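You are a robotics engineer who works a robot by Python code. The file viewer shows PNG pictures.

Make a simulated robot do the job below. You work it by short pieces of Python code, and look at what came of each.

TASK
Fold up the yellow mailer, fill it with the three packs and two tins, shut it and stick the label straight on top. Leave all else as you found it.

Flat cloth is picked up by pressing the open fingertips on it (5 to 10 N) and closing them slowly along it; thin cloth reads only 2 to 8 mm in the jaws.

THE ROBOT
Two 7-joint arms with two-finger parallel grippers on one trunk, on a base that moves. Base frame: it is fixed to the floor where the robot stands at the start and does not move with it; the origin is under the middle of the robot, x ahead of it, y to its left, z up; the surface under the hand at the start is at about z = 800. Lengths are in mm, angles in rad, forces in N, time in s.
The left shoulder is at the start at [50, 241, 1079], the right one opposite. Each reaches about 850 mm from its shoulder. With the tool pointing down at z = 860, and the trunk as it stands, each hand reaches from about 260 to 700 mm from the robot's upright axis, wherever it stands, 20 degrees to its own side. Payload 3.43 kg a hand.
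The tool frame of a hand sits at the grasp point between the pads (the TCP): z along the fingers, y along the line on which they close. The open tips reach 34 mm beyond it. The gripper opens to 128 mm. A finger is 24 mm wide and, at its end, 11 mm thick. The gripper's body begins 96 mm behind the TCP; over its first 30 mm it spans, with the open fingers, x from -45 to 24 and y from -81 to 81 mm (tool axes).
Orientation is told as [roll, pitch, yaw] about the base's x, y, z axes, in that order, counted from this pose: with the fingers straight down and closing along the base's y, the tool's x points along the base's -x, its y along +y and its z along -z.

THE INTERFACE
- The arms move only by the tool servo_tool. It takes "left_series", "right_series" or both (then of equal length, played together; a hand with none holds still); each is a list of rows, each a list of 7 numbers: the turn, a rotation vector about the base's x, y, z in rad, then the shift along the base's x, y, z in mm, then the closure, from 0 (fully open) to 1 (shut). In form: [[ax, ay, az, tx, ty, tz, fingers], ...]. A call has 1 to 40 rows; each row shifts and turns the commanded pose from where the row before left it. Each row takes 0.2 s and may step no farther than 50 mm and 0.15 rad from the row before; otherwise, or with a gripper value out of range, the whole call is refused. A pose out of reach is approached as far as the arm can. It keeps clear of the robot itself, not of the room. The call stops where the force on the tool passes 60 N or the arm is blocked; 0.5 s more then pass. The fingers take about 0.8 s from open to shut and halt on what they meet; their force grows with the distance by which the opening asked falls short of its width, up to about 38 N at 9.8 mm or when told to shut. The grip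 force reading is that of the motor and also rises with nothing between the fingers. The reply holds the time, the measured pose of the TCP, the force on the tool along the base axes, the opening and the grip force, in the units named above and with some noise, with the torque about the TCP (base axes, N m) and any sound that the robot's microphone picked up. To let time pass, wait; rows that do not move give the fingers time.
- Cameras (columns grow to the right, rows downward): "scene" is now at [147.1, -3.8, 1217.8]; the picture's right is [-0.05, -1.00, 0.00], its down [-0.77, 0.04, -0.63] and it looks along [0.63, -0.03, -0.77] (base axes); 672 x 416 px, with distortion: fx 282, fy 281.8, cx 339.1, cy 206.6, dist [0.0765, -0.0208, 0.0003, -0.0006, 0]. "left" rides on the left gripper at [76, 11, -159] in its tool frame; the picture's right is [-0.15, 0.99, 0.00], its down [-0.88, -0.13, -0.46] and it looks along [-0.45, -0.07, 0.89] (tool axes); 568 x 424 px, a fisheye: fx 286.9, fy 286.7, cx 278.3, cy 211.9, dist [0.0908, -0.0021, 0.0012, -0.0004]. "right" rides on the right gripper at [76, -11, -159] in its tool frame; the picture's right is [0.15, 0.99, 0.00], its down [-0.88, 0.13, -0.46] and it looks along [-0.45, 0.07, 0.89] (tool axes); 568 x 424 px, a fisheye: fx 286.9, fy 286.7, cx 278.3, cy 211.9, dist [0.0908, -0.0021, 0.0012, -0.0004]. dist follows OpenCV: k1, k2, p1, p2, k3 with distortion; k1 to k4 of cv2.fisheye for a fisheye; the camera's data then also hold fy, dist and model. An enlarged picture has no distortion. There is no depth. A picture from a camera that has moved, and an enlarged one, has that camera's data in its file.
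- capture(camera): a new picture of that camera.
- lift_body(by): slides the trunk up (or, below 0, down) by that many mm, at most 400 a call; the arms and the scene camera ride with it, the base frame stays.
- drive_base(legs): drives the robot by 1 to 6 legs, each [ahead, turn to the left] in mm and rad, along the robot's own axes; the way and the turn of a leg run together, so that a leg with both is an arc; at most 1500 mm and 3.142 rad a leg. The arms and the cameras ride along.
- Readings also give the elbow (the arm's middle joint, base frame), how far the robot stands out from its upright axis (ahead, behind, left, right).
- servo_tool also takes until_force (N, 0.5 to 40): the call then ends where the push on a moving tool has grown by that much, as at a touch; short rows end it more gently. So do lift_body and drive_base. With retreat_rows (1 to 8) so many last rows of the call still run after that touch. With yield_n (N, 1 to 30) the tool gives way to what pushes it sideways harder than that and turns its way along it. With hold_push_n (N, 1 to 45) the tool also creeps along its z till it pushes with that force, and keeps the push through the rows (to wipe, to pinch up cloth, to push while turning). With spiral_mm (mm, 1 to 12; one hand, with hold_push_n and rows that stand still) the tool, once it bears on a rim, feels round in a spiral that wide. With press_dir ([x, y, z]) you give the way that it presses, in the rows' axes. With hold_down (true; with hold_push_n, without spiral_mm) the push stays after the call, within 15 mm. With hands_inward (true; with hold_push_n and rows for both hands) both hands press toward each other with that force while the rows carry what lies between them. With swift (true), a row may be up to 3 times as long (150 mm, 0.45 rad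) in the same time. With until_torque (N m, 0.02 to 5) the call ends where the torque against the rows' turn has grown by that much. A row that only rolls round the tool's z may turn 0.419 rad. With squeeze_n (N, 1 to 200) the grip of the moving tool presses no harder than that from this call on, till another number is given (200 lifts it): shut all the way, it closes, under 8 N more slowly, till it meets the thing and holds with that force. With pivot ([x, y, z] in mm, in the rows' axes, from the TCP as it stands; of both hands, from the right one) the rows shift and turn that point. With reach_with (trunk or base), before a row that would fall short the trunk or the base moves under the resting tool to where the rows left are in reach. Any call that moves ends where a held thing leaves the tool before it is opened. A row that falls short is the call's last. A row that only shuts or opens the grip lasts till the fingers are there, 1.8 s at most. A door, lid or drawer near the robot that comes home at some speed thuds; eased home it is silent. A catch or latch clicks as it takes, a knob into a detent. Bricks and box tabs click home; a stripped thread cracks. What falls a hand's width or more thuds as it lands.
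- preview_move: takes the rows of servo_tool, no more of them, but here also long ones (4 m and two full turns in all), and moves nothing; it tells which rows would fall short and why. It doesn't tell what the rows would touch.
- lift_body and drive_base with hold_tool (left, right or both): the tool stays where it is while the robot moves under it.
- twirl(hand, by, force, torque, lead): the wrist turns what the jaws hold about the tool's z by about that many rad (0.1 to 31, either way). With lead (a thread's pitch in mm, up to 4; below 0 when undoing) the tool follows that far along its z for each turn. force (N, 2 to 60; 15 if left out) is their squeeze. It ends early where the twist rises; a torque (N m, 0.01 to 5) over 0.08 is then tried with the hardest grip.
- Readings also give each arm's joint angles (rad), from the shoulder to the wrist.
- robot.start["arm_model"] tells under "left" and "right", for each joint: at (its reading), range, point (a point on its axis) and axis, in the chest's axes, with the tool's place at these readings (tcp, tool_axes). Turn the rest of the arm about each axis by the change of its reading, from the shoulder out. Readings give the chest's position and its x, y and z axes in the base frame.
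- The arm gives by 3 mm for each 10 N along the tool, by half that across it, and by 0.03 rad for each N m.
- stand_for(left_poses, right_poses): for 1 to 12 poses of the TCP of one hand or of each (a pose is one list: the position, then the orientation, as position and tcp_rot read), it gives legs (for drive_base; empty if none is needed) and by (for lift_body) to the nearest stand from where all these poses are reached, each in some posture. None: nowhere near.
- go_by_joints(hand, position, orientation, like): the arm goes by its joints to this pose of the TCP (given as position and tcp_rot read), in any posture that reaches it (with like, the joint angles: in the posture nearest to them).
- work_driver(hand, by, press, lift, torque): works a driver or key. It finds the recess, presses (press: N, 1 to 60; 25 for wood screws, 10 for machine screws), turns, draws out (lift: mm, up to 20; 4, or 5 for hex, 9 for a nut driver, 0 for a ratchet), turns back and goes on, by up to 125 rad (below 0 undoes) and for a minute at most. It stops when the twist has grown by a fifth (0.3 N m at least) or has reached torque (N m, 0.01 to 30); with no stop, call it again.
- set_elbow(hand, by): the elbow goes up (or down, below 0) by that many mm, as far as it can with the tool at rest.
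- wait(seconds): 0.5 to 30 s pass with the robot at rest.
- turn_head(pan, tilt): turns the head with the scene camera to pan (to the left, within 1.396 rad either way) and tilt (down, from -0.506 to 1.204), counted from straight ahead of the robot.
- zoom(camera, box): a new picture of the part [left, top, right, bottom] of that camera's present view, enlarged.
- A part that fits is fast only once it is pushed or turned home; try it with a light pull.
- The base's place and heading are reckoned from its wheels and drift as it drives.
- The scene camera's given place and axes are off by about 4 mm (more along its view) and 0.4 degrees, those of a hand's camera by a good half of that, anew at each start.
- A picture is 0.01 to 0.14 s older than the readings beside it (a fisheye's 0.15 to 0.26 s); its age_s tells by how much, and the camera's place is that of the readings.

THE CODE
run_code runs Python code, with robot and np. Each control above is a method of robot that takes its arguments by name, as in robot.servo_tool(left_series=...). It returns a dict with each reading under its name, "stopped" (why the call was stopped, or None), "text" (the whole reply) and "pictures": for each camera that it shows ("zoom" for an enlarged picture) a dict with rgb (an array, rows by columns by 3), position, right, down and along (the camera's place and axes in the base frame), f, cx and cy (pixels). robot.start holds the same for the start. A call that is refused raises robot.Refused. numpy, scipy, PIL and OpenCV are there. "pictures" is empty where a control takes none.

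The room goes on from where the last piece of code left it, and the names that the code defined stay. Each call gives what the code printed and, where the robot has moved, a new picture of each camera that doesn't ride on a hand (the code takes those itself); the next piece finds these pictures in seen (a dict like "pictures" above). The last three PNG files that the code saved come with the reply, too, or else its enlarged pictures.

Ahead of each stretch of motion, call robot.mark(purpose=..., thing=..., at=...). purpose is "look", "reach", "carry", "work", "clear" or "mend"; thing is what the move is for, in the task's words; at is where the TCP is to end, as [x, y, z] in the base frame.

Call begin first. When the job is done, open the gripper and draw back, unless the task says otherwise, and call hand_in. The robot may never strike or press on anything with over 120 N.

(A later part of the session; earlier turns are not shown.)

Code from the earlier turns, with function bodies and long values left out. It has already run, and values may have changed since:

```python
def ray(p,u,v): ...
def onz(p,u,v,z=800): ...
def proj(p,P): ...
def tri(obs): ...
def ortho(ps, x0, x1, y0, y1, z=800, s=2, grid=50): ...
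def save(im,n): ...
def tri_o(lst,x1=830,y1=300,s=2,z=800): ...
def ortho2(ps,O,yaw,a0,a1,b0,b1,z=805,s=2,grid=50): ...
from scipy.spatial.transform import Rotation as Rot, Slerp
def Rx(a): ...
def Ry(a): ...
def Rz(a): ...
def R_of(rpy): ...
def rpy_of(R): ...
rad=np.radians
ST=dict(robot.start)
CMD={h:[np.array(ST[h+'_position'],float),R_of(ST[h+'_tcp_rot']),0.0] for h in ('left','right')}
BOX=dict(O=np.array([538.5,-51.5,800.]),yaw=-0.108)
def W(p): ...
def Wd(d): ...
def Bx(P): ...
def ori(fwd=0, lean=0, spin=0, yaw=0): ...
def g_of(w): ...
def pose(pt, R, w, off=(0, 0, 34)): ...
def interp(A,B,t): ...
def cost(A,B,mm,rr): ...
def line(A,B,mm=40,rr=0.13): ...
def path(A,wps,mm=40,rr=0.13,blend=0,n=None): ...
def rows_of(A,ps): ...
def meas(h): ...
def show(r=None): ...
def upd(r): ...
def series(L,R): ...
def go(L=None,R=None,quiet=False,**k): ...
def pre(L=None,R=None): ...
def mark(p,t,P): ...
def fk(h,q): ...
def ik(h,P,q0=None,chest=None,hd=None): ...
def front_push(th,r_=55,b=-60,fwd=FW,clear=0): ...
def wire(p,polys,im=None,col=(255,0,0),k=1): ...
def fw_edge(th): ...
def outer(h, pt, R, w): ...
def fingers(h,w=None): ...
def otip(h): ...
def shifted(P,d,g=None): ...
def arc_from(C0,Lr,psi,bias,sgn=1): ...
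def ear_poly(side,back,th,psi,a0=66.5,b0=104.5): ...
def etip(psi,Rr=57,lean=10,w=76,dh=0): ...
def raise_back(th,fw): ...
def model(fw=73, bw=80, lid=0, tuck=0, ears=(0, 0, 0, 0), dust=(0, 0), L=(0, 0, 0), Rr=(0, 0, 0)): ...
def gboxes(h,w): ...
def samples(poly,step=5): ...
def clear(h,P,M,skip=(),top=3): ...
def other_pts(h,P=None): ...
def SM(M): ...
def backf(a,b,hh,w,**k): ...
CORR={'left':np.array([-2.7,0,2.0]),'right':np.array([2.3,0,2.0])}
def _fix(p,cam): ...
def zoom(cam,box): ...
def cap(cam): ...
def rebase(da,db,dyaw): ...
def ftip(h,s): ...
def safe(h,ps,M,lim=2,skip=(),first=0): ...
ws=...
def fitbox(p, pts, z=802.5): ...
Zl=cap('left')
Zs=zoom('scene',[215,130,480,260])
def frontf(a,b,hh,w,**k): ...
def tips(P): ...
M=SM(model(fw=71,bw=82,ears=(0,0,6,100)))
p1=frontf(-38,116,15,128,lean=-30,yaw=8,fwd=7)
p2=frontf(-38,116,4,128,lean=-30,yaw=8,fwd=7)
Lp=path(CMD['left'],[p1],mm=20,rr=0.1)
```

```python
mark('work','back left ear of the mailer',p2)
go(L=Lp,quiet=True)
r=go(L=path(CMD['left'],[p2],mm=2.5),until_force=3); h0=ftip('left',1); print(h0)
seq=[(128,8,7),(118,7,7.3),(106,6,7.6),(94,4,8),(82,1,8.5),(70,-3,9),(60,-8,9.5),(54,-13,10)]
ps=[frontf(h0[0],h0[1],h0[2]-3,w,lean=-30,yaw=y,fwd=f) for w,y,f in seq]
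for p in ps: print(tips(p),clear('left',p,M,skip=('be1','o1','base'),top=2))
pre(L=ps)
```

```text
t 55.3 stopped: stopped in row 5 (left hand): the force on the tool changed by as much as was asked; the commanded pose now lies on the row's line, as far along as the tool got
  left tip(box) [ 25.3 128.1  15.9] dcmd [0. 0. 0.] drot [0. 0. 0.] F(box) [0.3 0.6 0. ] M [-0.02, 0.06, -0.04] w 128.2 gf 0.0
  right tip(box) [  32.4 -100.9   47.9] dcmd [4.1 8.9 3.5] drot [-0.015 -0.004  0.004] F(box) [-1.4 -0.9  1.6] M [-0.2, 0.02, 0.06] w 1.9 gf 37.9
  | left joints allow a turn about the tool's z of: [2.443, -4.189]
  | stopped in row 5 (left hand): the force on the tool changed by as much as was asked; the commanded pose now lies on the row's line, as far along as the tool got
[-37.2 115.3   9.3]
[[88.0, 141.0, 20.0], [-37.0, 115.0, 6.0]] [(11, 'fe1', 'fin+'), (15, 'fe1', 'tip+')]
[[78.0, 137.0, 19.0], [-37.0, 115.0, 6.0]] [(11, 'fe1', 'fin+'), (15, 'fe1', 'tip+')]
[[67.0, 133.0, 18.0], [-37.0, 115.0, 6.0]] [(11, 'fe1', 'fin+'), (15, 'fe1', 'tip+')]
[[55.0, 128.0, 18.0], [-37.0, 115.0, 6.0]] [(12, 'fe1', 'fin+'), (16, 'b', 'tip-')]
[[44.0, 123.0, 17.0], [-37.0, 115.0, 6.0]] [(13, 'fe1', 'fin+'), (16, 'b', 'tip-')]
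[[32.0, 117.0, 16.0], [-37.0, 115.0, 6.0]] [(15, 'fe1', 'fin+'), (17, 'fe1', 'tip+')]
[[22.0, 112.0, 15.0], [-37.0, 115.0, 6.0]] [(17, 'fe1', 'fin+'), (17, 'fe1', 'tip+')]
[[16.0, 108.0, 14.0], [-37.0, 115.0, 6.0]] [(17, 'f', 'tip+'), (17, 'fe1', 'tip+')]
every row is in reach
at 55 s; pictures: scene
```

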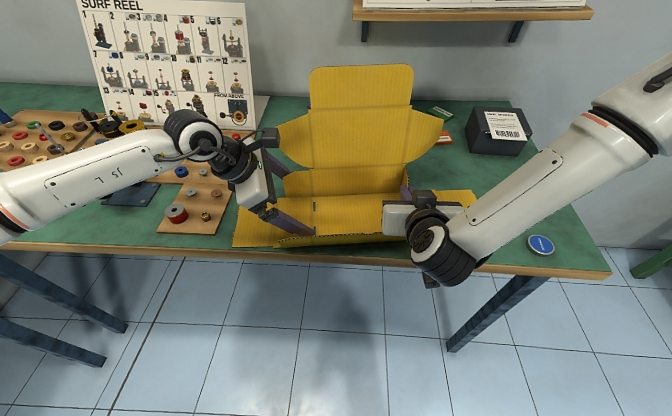

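```python
def lead(ps): return [[p[0],p[1],ps[min(i+1,len(ps)-1)][2]] for i,p in enumerate(ps)]
mark('work','back left ear of the mailer',ps[-1])
go(L=[ps[0]]+lead(ps)); print(ftip('left',-1),ftip('left',1))
save(np.hstack([cap('left')['rgb'][:416],zoom('scene',[200,90,440,250])['rgb']]),'a.png')
```

```text
t 57.7 stopped: None
  left tip(box) [ -7.2 112.6  13. ] dcmd [3.2 1.2 2.4] drot [-0.009 -0.002  0.017] F(box) [2.3 3.2 5.1] M [0.03, 0.14, 0.34] w 53.5 gf 0.8
  right tip(box) [  32.5 -101.7   47.3] dcmd [4.2 8.3 2.8] drot [-0.031 -0.005  0.005] F(box) [-1.6 -0.6  1.7] M [-0.74, -0.01, 0.04] w 2.0 gf 38.3
  | left joints allow a turn about the tool's z of: [1.92, -3.84]
[ 19.  109.4  17.1] [-33.5 115.8   8.9]
at 58 s; pictures: scene, a.png
```

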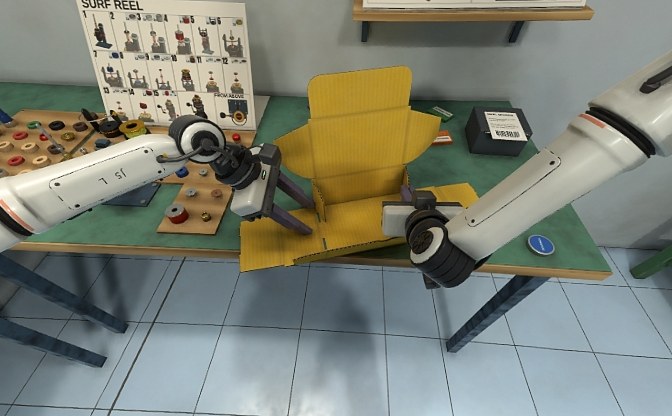

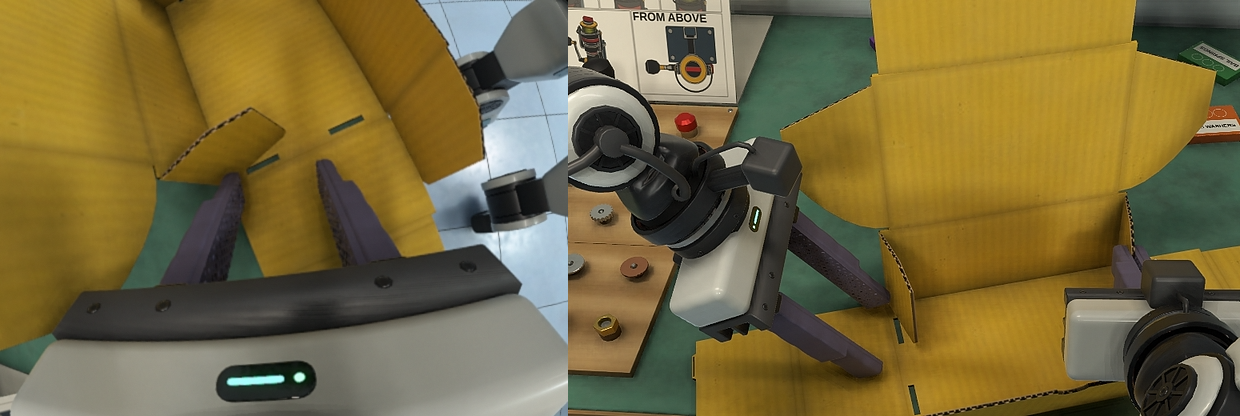

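```python
Zl=cap('left'); Zs=zoom('scene',[215,130,490,280])
save(ortho2(Zs,BOX['O'],BOX['yaw'],-160,160,-300,310,z=804,s=2.4,grid=20),'a.png')
save(ortho2(Zl,BOX['O'],BOX['yaw'],-160,160,-160,310,z=804.5,s=2.6,grid=20),'b.png')
print(BOX)
```

```text
{'O': array([524.97780333, -70.05686273, 800.        ]), 'yaw': 0.00849999999999998}
at 58 s; pictures: a.png, b.png
```

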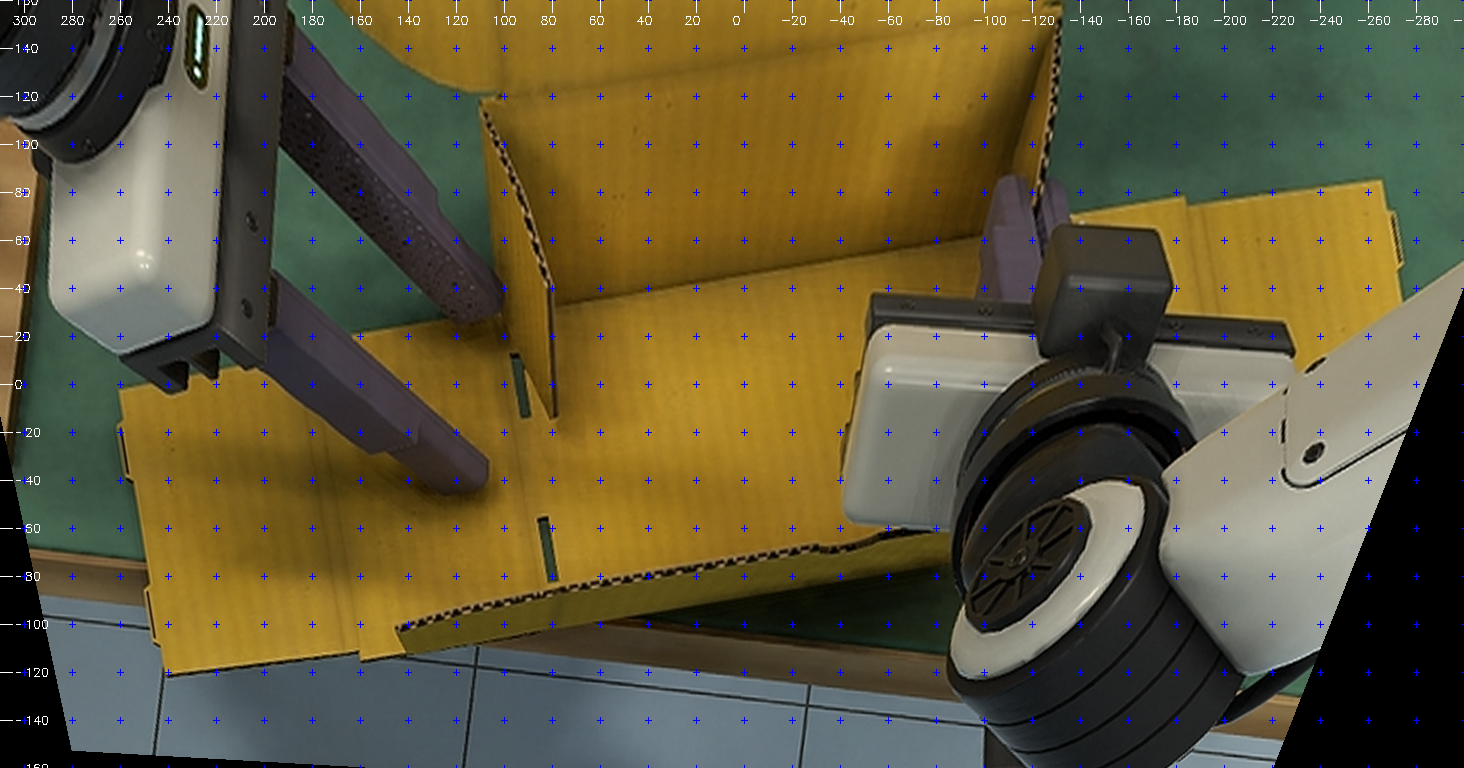

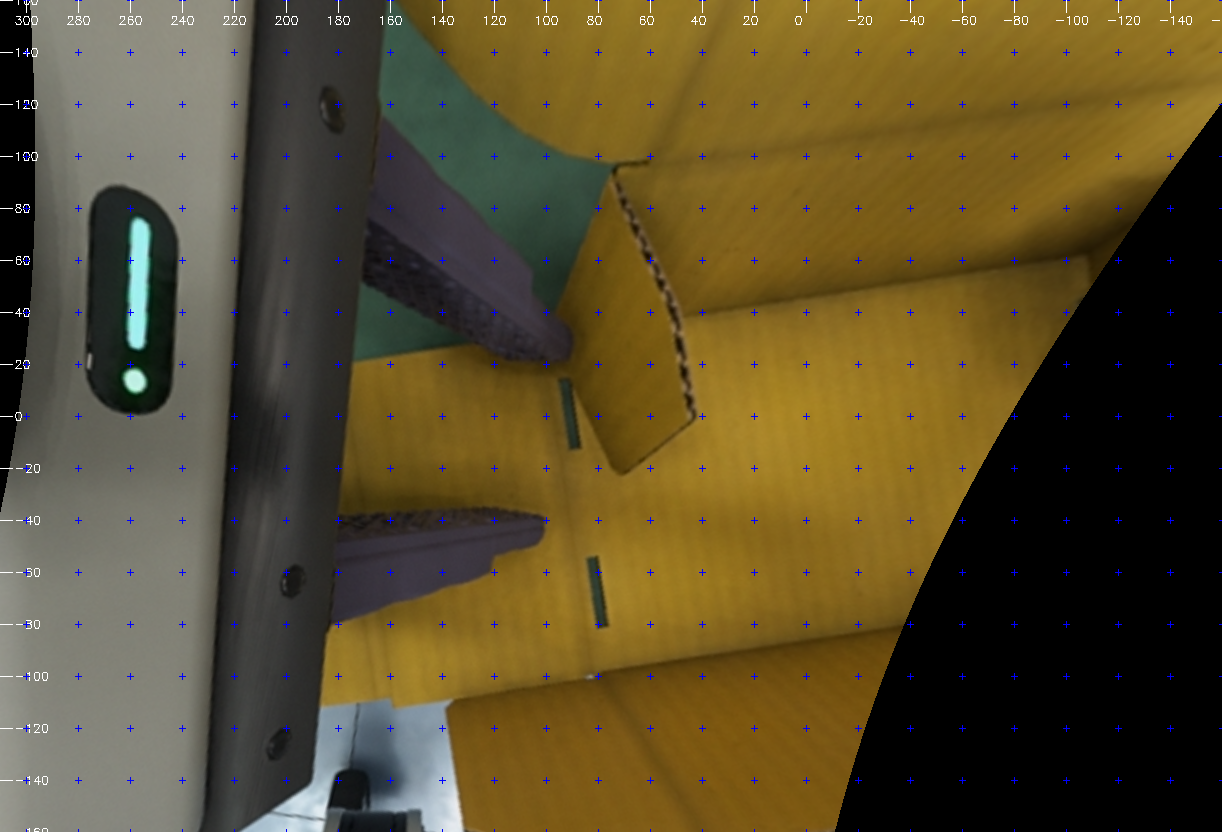

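```python
def rot_about(P,c,R): return [c+R@(P[0]-c),R@P[1],P[2]]
cw=W([62,-107,0]); l0=shifted(CMD['left'],[0,0,-2.5])
ps=[l0]+[rot_about(l0,cw,Rz(-d)) for d in (0.03,0.08,0.13,0.18,0.23,0.275)]
r=pre(L=ps)
if 'every row' in r['text']:
    mark('mend','yellow mailer',ps[-1]); go(L=ps)
    rebase(-18.5,-14.3,0.155)
    c0=Bx(cw); Rr_=Rz(-0.27); t=c0-Rr_@c0; rebase(t[0],t[1],-0.27); print(BOX)
    Zl=cap('left'); Zs=zoom('scene',[215,130,490,280])
    save(ortho2(Zs,BOX['O'],BOX['yaw'],-160,160,-300,310,z=804,s=2.4,grid=20),'a.png')
    save(ortho2(Zl,BOX['O'],BOX['yaw'],-160,160,-160,310,z=802.5,s=2.6,grid=20),'b.png')
```

```text
every row is in reach
t 59.5 stopped: None
  left tip(box) [ 47.9 121.4  12.5] dcmd [-3.  -1.5  4.4] drot [-0.008  0.016  0.001] F(box) [-6.1  4.1 13.3] M [-0.02, 0.5, 0.02] w 53.5 gf 0.0
  right tip(box) [  31.6 -103.8   48. ] dcmd [3.3 6.5 3.6] drot [-0.011 -0.006 -0.015] F(box) [ 1.2 -5.9  1.2] M [0.01, 0.12, -0.38] w 1.9 gf 38.6
  | left joints allow a turn about the tool's z of: [1.396, -4.538]
{'O': array([534.08750621, -66.16584788, 800.        ]), 'yaw': -0.10650000000000004}
at 60 s; pictures: scene, a.png, b.png
```

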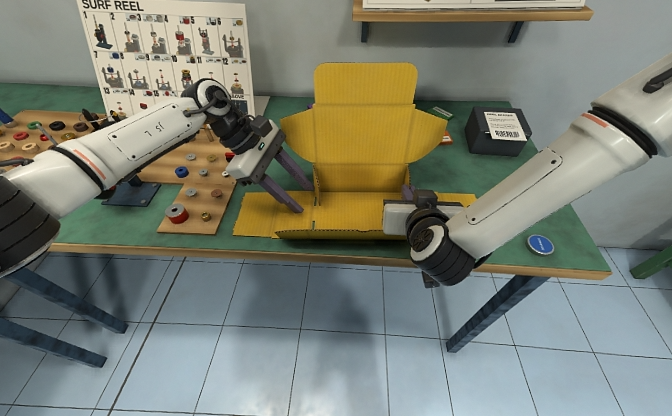

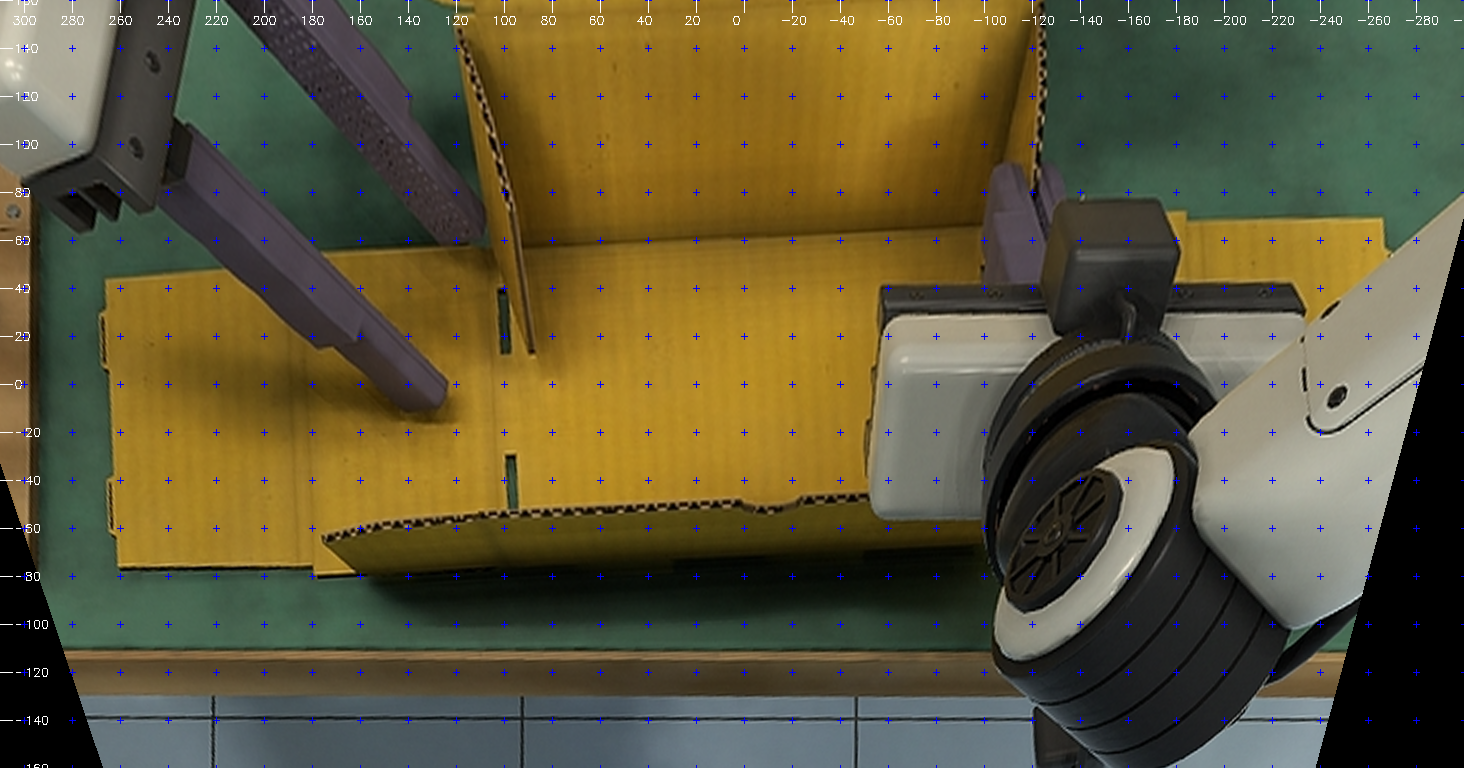

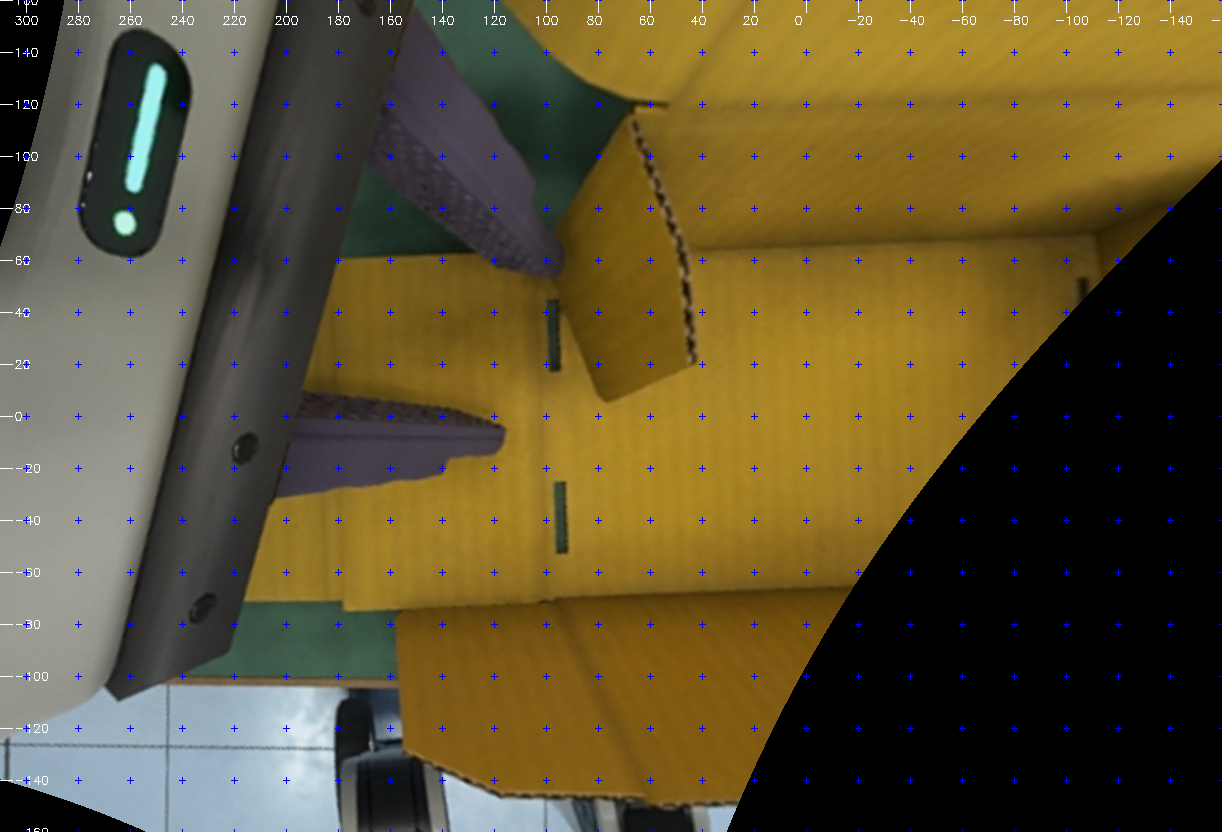

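```python
rebase(-1.0,-3.5,0.04)
CMD['left']=meas('left')
print(ftip('left',-1),ftip('left',1))
M=SM(model(fw=71,bw=83,ears=(0,0,55,90))); M['R']=other_pts('right')
a1=shifted(CMD['left'],[-6,38,35]); a2=pose([0,150,95],ori(spin=45,lean=-14,fwd=7),76); a3=pose([12,122,85],ori(fwd=5),80); a4=pose([18,118,30],ori(fwd=5),80)
Lp=path(CMD['left'],[a1,a2,a3,a4],blend=20)
if safe('left',Lp,M,lim=4):
    mark('reach','back left ear of the mailer',a4); go(L=Lp)
    Zl=cap('left'); Zs=zoom('scene',[215,90,440,250])
    M1=model(fw=71,bw=83,ears=(0,0,55,90))
    save(np.hstack([wire(Zl,list(M1.values()),k=1.5)[:624],wire(Zs,list(M1.values()),k=1.5)]),'a.png')
```

```text
[ 56.  114.9  16.2] [  5.9 132.3   8.8]
[(10, 'be1', 'tip-'), (8, 'be1', 'tip-'), (3, 'be1', 'tip-'), (12, 'be1', 'tip-'), (18, 'be1', 'tip-'), (21, 'be1', 'tip-'), (24, 'be1', 'tip-'), (27, 'be1', 'tip-'), (32, 'be1', 'tip-'), (36, 'be1', 'tip-'), (31, 'be1', 'tip+'), (22, 'be1', 'tip+'), (19, 'be1', 'tip+')]
every row is in reach
at 60 s; pictures: scene
```

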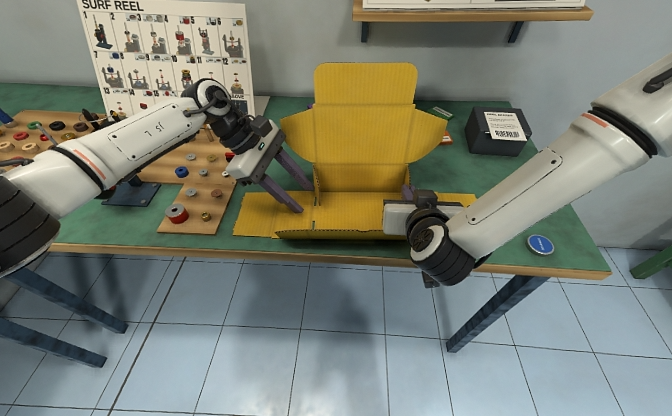

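```python
CMD['left']=[ps[-1][0].copy(),ps[-1][1].copy(),ps[-1][2]]
a1=shifted(CMD['left'],[-6,42,56]); a2=pose([0,152,102],ori(spin=45,lean=-14,fwd=7),76); a3=pose([12,122,88],ori(fwd=5),80)
Lp=path(CMD['left'],[a1,a2,a3,a4],blend=20)
if safe('left',Lp,M,lim=5):
    mark('reach','back left ear of the mailer',a4); go(L=Lp)
    Zl=cap('left'); Zs=zoom('scene',[215,90,440,250])
    M1=model(fw=71,bw=83,ears=(0,0,55,90))
    save(np.hstack([wire(Zl,list(M1.values()),k=1.5)[:624],wire(Zs,list(M1.values()),k=1.5)]),'a.png')
```

```text
[(10, 'be1', 'tip-'), (15, 'd1', 'fin-'), (15, 'be1', 'tip-'), (19, 'be1', 'tip-'), (25, 'be1', 'tip-'), (27, 'be1', 'tip-'), (28, 'be1', 'tip-'), (29, 'be1', 'tip-'), (32, 'be1', 'tip-'), (35, 'be1', 'tip-'), (39, 'be1', 'tip+'), (32, 'be1', 'tip+'), (21, 'be1', 'tip+'), (19, 'be1', 'tip+')]
every row is in reach
t 63.4 stopped: None
  left tip(box) [ 17.6 117.5  29.5] dcmd [-0.2 -0.3 -0.5] drot [-0.004  0.005  0.   ] F(box) [-0.1 -0.1  0.5] M [0.0, 0.01, 0.01] w 79.8 gf 0.1
  right tip(box) [ 30.8 -97.3  47.4] dcmd [ 2. 11.  3.] drot [-0.008 -0.007  0.001] F(box) [-0.3 -0.4  2.8] M [0.11, -0.03, 0.03] w 1.9 gf 38.2
  | left joints allow a turn about the tool's z of: [0.698, -5.585]
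at 63 s; pictures: scene, a.png
```

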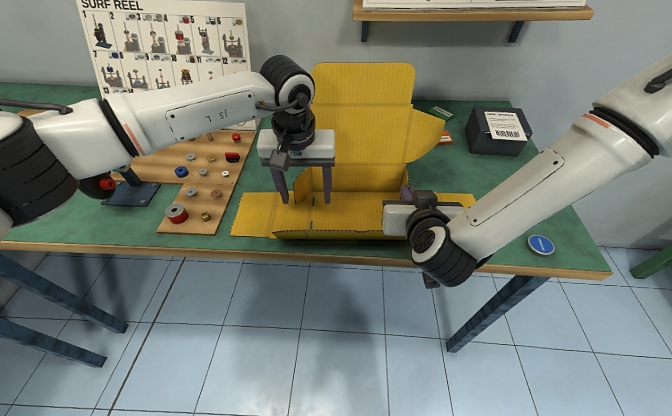

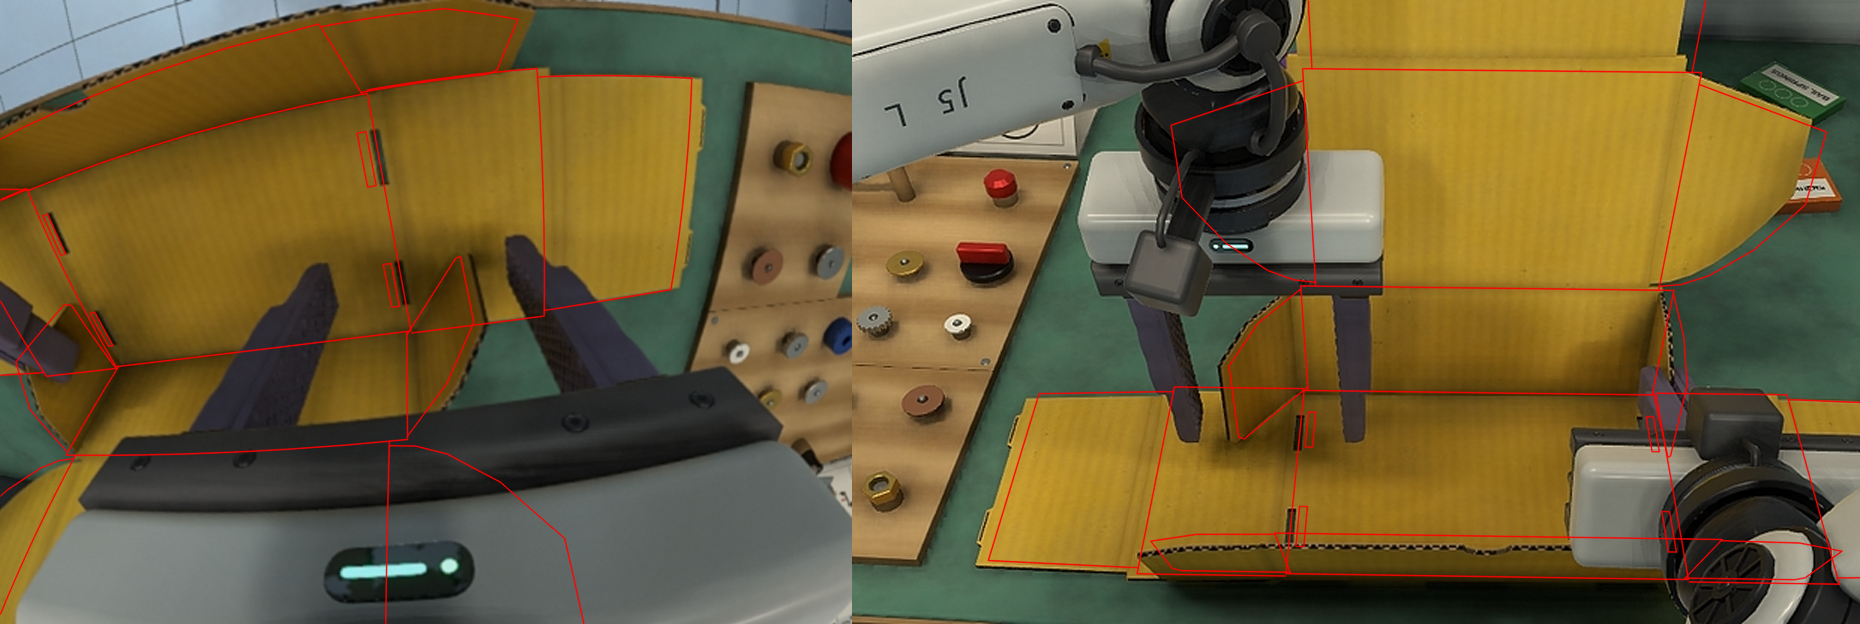

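```python
rebase(0,4.7,0)
g0=pose([19,107,8],ori(fwd=3),40); g1=pose([19,105.3,6.5],ori(fwd=3),14); g2=pose([19,105.3,6.5],ori(fwd=3),0)
mark('reach','back left ear of the mailer',g2)
go(L=[interp(CMD['left'],g0,0.6),g0,g1,g1],quiet=True)
go(L=[g2])
r=upd(robot.wait(seconds=0.5)); show(r)
Zl=cap('left'); Zs=zoom('scene',[215,90,440,250])
M1=model(fw=69,bw=80,ears=(0,0,90,90))
save(np.hstack([wire(Zl,list(M1.values()),k=1.5)[:624],wire(Zs,list(M1.values()),k=1.5)]),'a.png')
```

```text
t 65.8 stopped: None
  left tip(box) [ 18.  104.5   7.4] dcmd [-1.  -0.7  0.9] drot [-0.001  0.001 -0.002] F(box) [ 0.3 -0.4  0. ] M [0.22, -0.04, -0.09] w 2.1 gf 37.5
  right tip(box) [  30.9 -102.1   47.5] dcmd [ 2.2 10.9  3. ] drot [-0.008 -0.008  0.001] F(box) [-0.   0.3  3.2] M [0.1, -0.07, 0.03] w 1.9 gf 37.3
  | left joints allow a turn about the tool's z of: [0.698, -5.585]
t 66.3 stopped: None
  left tip(box) [ 18.  104.5   7.4] dcmd [-1.  -0.7  0.9] drot [-0.001  0.002 -0.003] F(box) [-0.7 -0.4  0. ] M [0.2, 0.02, -0.13] w 2.1 gf 37.8
  right tip(box) [  30.9 -102.1   47.5] dcmd [ 2.2 10.9  3. ] drot [-0.008 -0.008  0.001] F(box) [-0.5 -0.4  2.7] M [0.11, -0.06, 0.0] w 1.9 gf 38.0
at 66 s; pictures: scene, a.png
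```

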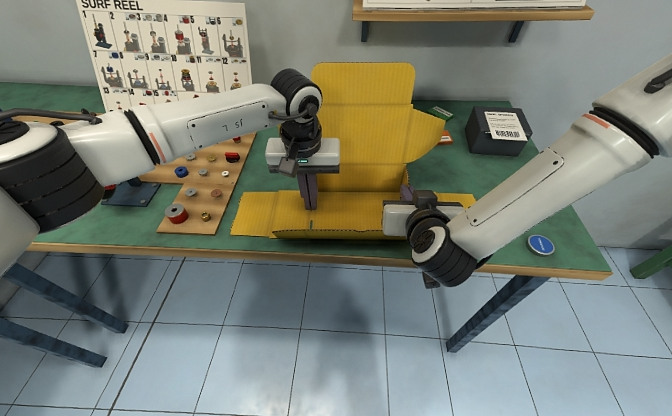

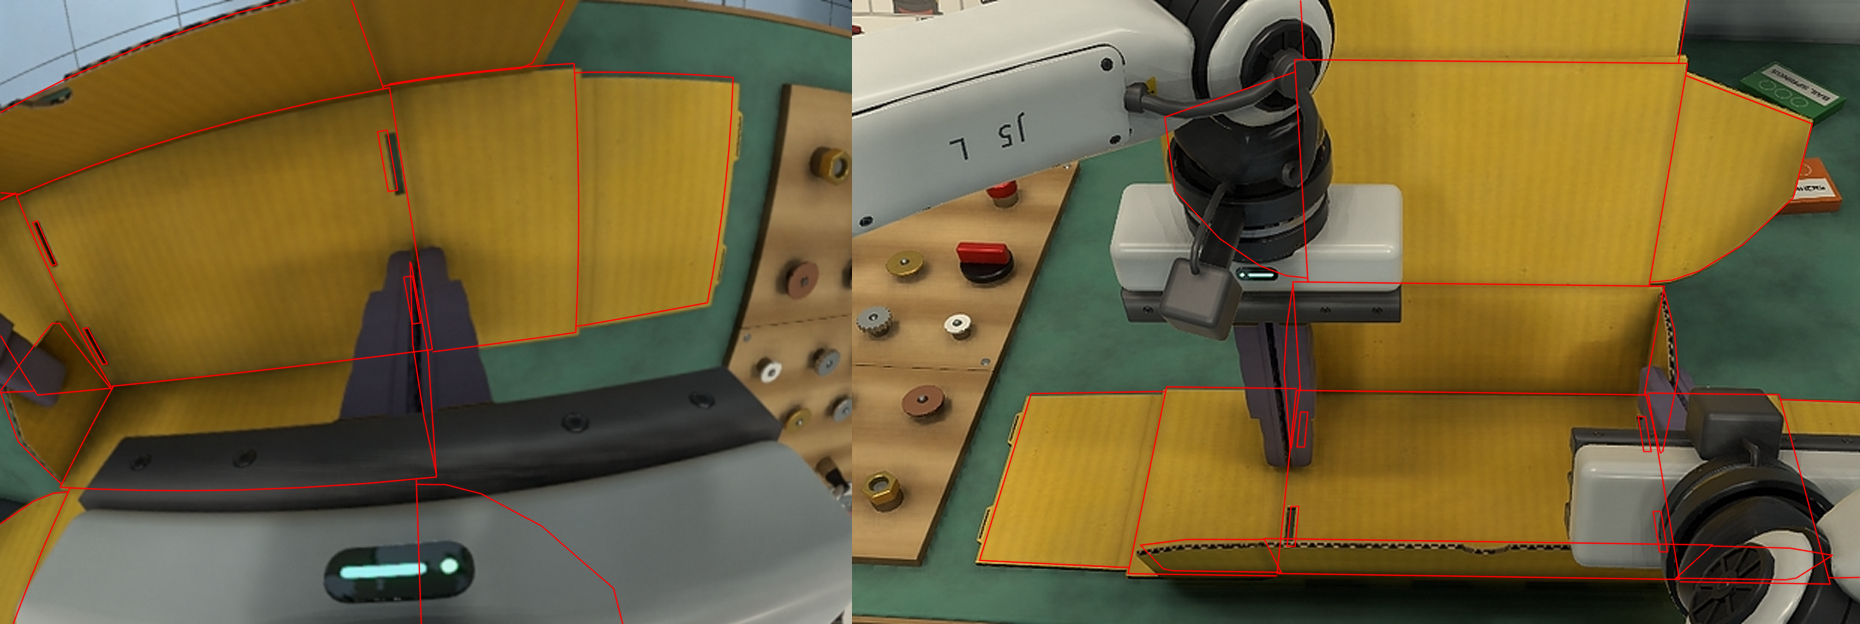

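```python
mark('clear','back right ear of the mailer',CMD['right'])
rc=[CMD['right'][0],CMD['right'][1],g_of(50)]
go(R=[rc],quiet=True)
cw=W([66,0,2.5]); ax=Wd([0,1,0])
ps=[rot_about(CMD['left'],cw,Rot.from_rotvec(-rad(d)*ax).as_matrix()) for d in (2.5,5.2)]
mark('work','back wall of the mailer (hold upright)',ps[-1])
go(L=ps,quiet=True)
go(L=[CMD['left']]*3,hold_push_n=20,hold_down=True,press_dir=[0,0,-1])
Zl=cap('left'); Zs=zoom('scene',[215,90,440,250])
M1=model(fw=69,bw=85,ears=(0,0,90,55))
save(np.hstack([wire(Zl,list(M1.values()),k=1.5)[:624],wire(Zs,list(M1.values()),k=1.5)]),'a.png')
```

```text
t 69.5 stopped: None
  left tip(box) [ 18.2 105.1   3.7] dcmd [0. 0. 0.] drot [0. 0. 0.] F(box) [ 2.5  1.3 19.5] M [0.23, 1.08, -0.02] w 2.1 gf 38.3
  right tip(box) [  30.1 -103.7   50.8] dcmd [1.4 9.3 6.3] drot [-0.007 -0.008 -0.001] F(box) [-0.8  0.  -0.2] M [0.0, 0.0, -0.01] w 49.7 gf 0.1
  | left joints allow a turn about the tool's z of: [0.873, -5.585]
at 70 s; pictures: scene, a.png
```

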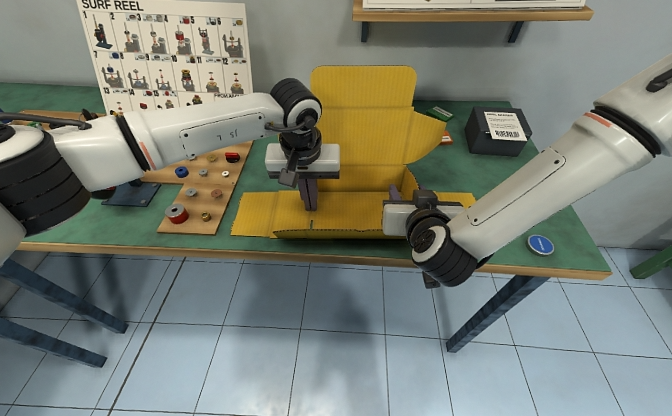

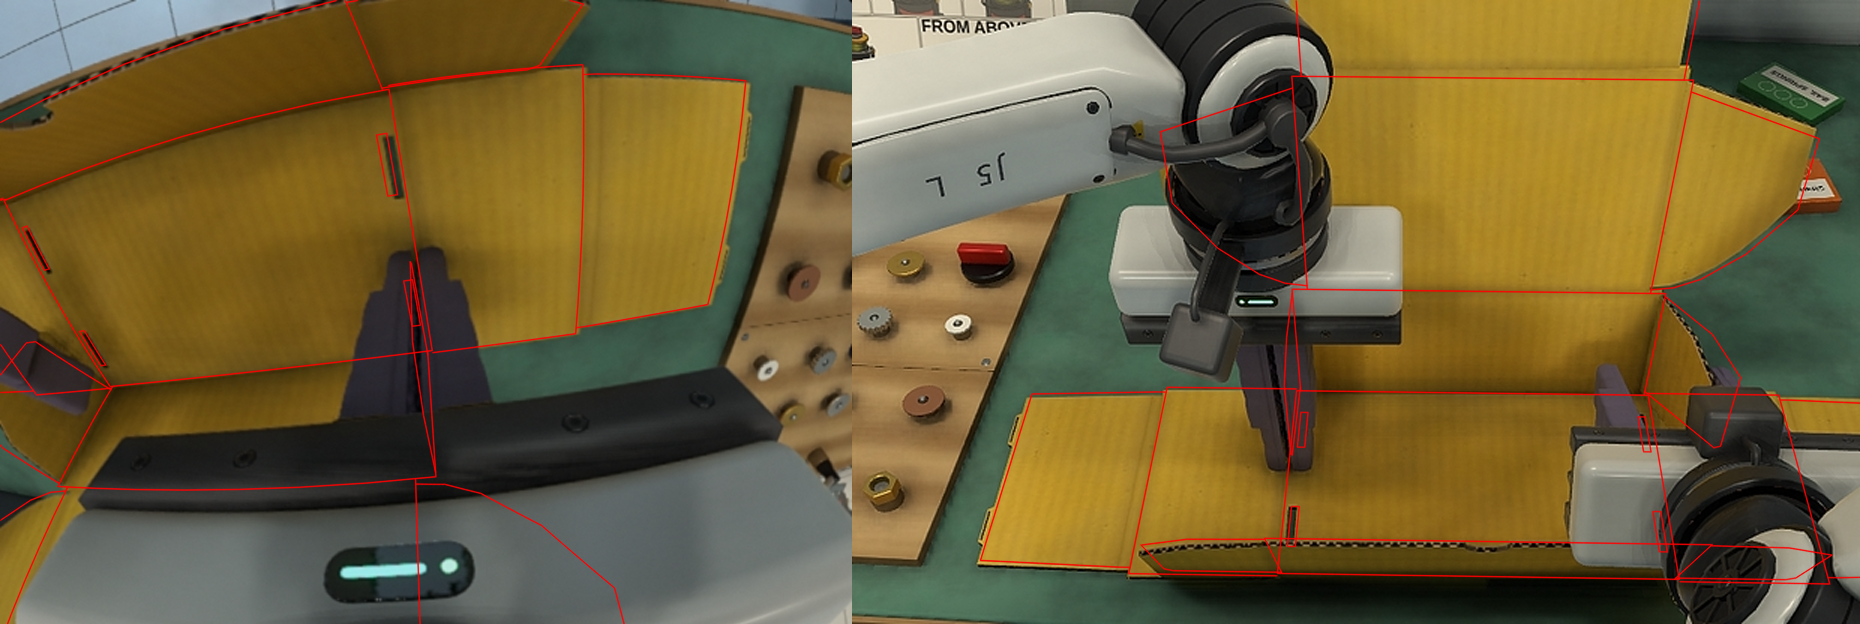

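```python
def rback(a,b,hh,w,**k): return pose([a,b,hh],ori(spin=-90,**k),w,off=(0,w/2,34))
M=SM(model(fw=69,bw=84,ears=(0,0,90,55))); M['L']=other_pts('left')
CMD['right']=[meas('right')[0]+Wd([-1,-3,-2]),CMD['right'][1],CMD['right'][2]]
rc=CMD['right']
r1=[rc[0]-38*rc[1][:,2]+np.array([0,0,22]),rc[1],g_of(70)]
r2=pose([-30,-150,118],ori(spin=-35,fwd=32,lean=10),110)
rf=rback(36,-144,39,128,lean=25,fwd=11); r3=[rf[0]-88*rf[1][:,2],rf[1],0.]
Rp=path(CMD['right'],[r1,r2,r3,rf],blend=25)
print(tips(rf))
ok=safe('right',Rp,M,lim=3)
```

```text
[[-90.0, -134.0, 17.0], [36.0, -144.0, 39.0]]
[(23, 'be-1', 'tip-'), (41, 'be-1', 'tip-'), (51, 'be-1', 'tip-'), (51, 'fe-1', 'tip-'), (48, 'fe-1', 'tip-'), (45, 'fe-1', 'tip-'), (40, 'fe-1', 'tip-'), (35, 'fe-1', 'tip-'), (32, 'fe-1', 'tip-'), (30, 'fe-1', 'tip-'), (30, 'fe-1', 'tip-'), (30, 'fe-1', 'tip-'), (31, 'fe-1', 'tip-'), (31, 'fe-1', 'tip-'), (30, 'fe-1', 'tip-'), (25, 'fe-1', 'tip-'), (8, 'fe-1', 'tip-'), (5, 'be-1', 'tip+')]
every row is in reach
at 70 s; pictures: scene
```

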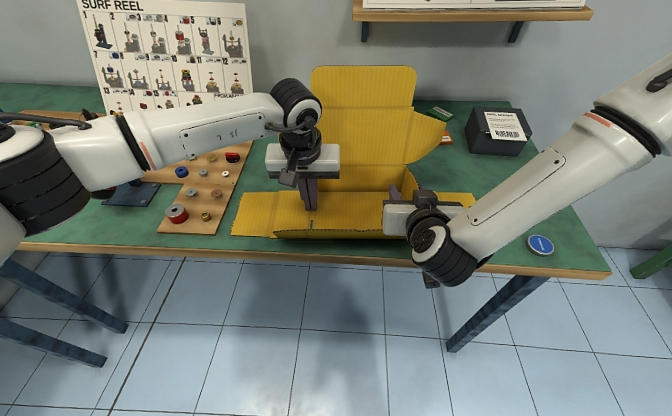

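```python
mark('reach','right ears of the mailer',rf)
go(R=Rp[:-2]); print(ftip('right',-1),ftip('right',1),ST['right_joint angles'])
Zr=cap('right'); Zs=zoom('scene',[300,90,525,250])
M1=model(fw=69,bw=84,ears=(0,0,90,55))
save(np.hstack([wire(Zr,list(M1.values())+fingers('right'),k=1.5)[:624],wire(Zs,list(M1.values())+fingers('right'),k=1.5)]),'a.png')
```

```text
t 73.7 stopped: None
  left tip(box) [ 18.1 105.    3.7] dcmd [-0.1 -0.1  0. ] drot [ 0.    -0.    -0.002] F(box) [ 2.4  2.1 19.6] M [0.21, 1.03, -0.02] w 2.1 gf 37.9
  right tip(box) [ -38.5 -166.2   95.5] dcmd [2.2 3.1 0.7] drot [-0.01  -0.002  0.007] F(box) [-0.6 -0.3 -0.5] M [-0.04, 0.0, 0.0] w 127.6 gf 0.1
  | right joints allow a turn about the tool's z of: [3.84, -2.094]
[-101.  -163.8   82.7] [  23.9 -168.6  108.3] [1.89, 1.131, -2.023, 1.911, -1.335, 0.941, -0.831]
at 74 s; pictures: scene, a.png
```

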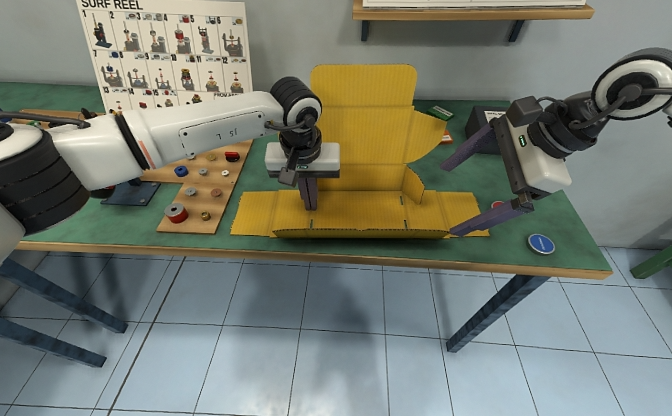

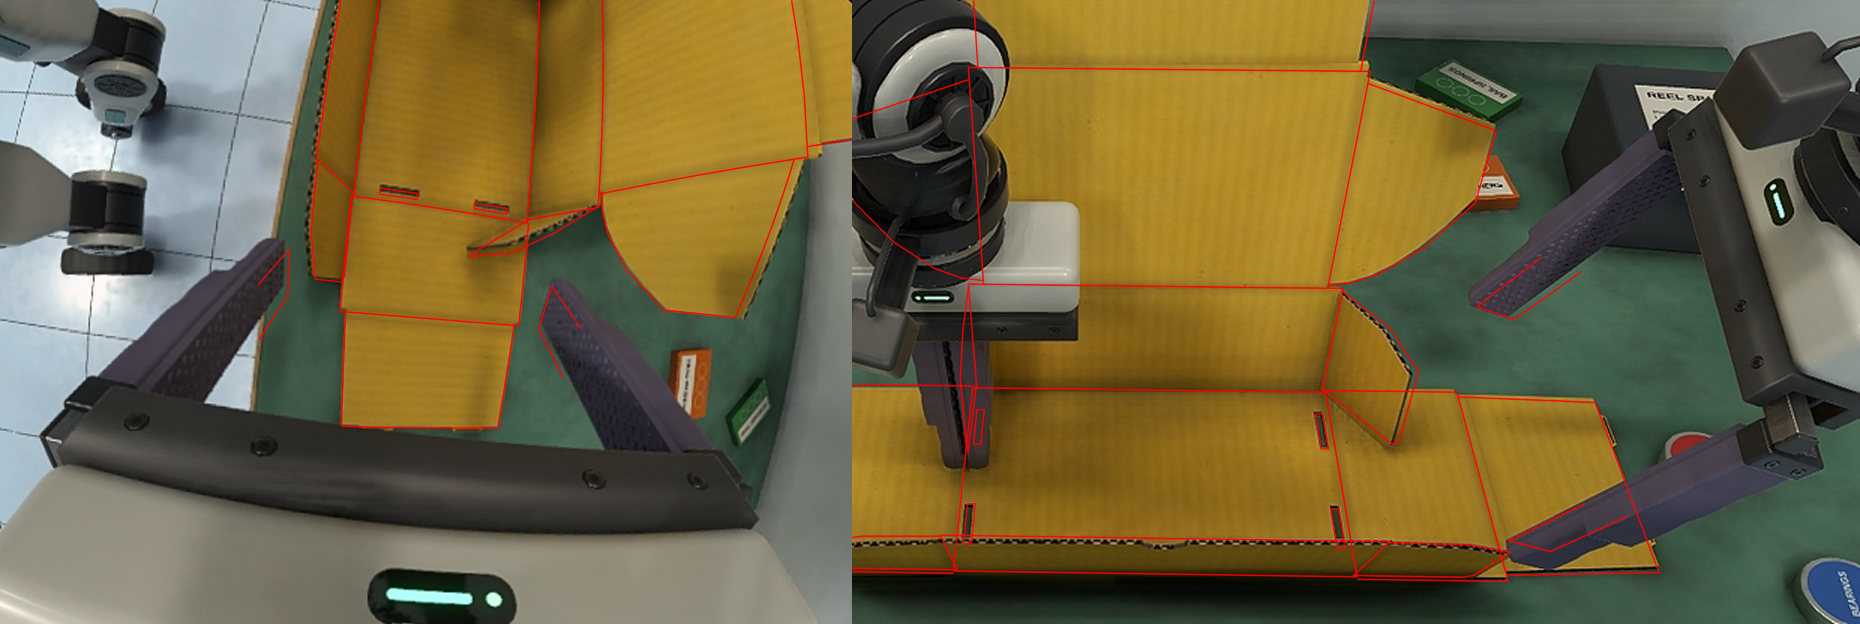

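```python
CORR['right']=np.array([0.0,0,1.0])
def rmid(a,b,hh,w,**k): return pose([a,b,hh],ori(spin=-90,**k),w)
CMD['right'][0]=CMD['right'][0]+Wd([1,1.5,0])
go(R=path(CMD['right'],[rf],mm=30),quiet=True); print(ftip('right',-1),ftip('right',1))
sq=[rmid(-22,-138,27,118,lean=25,fwd=11),rmid(-15,-137,26,104,lean=25,fwd=11),rmid(-9,-135,25,90,lean=24,fwd=10),rmid(-4,-132,24,76,lean=23,fwd=10),rmid(-2,-126,24,64,lean=22,fwd=10),rmid(-2,-116,24,60,lean=21,fwd=10)]
door=[rmid(-2,-102,24,60,lean=20,fwd=10),rmid(-1,-88,24,62,lean=18,fwd=10),rmid(0,-75,24,68,lean=16,fwd=10),rmid(0,-67,24,76,lean=15,fwd=10),rmid(0,-66,24,84,lean=15,fwd=10)]
if safe('right',sq+door,M,lim=2,skip=('be-1','fe-1')):
    mark('work','right ears of the mailer',door[-1]); go(R=lead(sq))
    save(np.hstack([cap('right')['rgb'][:416],zoom('scene',[280,90,505,250])['rgb']]),'a.png')
```

```text
[ -88.7 -134.6   15.5] [  36.6 -143.3   38.1]
[(15, 'o-1', 'tip-'), (9, 'o-1', 'tip-'), (9, 'o-1', 'tip-'), (9, 'o-1', 'tip-'), (10, 'o-1', 'tip-'), (11, 'o-1', 'tip-'), (11, 'o-1', 'tip-'), (11, 'base', 'tip-'), (11, 'base', 'tip-'), (10, 'base', 'tip-'), (10, 'base', 'tip-')]
every row is in reach
t 77.1 stopped: None
  left tip(box) [ 19.7 110.1   4.4] dcmd [1.3 4.8 0.6] drot [-0.001 -0.006  0.043] F(box) [ 2.5 12.6 19.1] M [-0.13, 0.98, 1.0] w 2.7 gf 38.1
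  right tip(box) [  -6.7 -124.8   22.8] dcmd [-3.9 -7.8 -0.7] drot [-0.034  0.019  0.023] F(box) [ -8.3 -17.2   3. ] M [-0.46, 0.35, 0.63] w 61.2 gf 3.6
  | right joints allow a turn about the tool's z of: [3.84, -2.269]
at 77 s; pictures: scene, a.png
```

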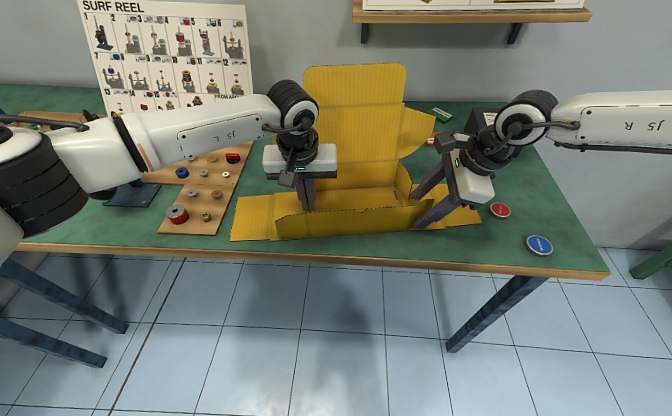

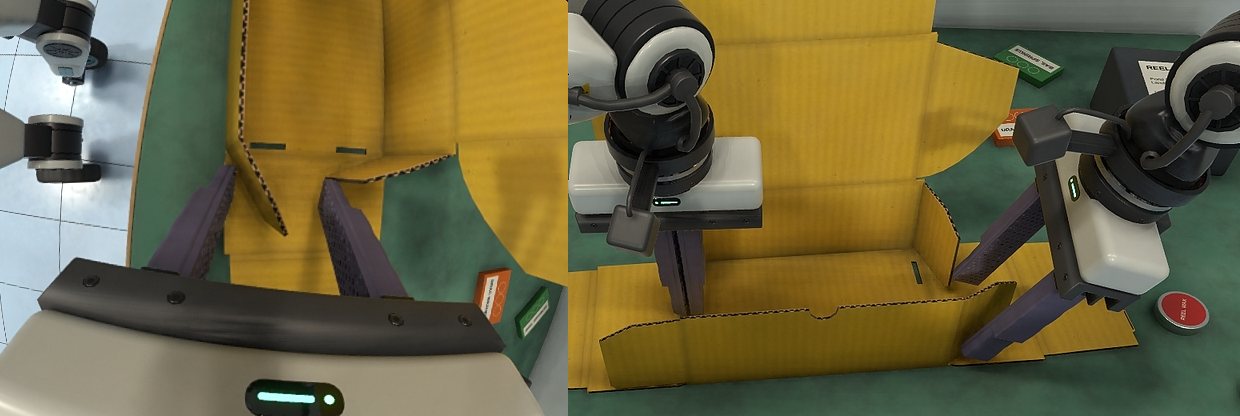

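```python
b1=rmid(-8,-135,25,72,lean=22,fwd=10); b2=rmid(-12,-145,26,90,lean=23,fwd=10)
mark('mend','right ears of the mailer',b2)
go(R=[b1,b2])
Zr=cap('right'); Zl=cap('left'); Zs=zoom('scene',[215,130,490,280])
save(ortho2(Zs,BOX['O'],BOX['yaw'],-160,160,-300,310,z=804,s=2.4,grid=20),'a.png')
save(ortho2(Zr,BOX['O'],BOX['yaw'],-130,160,-260,120,z=802.5,s=2.6,grid=20),'b.png')
save(np.hstack([Zr['rgb'],Zl['rgb']]),'c.png')
```

```text
t 78.1 stopped: None
  left tip(box) [ 20.5 108.6   5. ] dcmd [2.1 3.4 1.2] drot [-0.003 -0.006  0.023] F(box) [ 3.   4.7 19.6] M [0.13, 0.87, 0.55] w 2.3 gf 38.3
  right tip(box) [ -13.1 -144.6   26.2] dcmd [-0.8  0.7  0.4] drot [-0.011  0.007  0.008] F(box) [-1.4 -1.8  0.3] M [-0.03, 0.06, -0.05] w 89.7 gf 0.0
  | right joints allow a turn about the tool's z of: [4.014, -2.094]
at 78 s; pictures: scene, a.png, b.png, c.png
```

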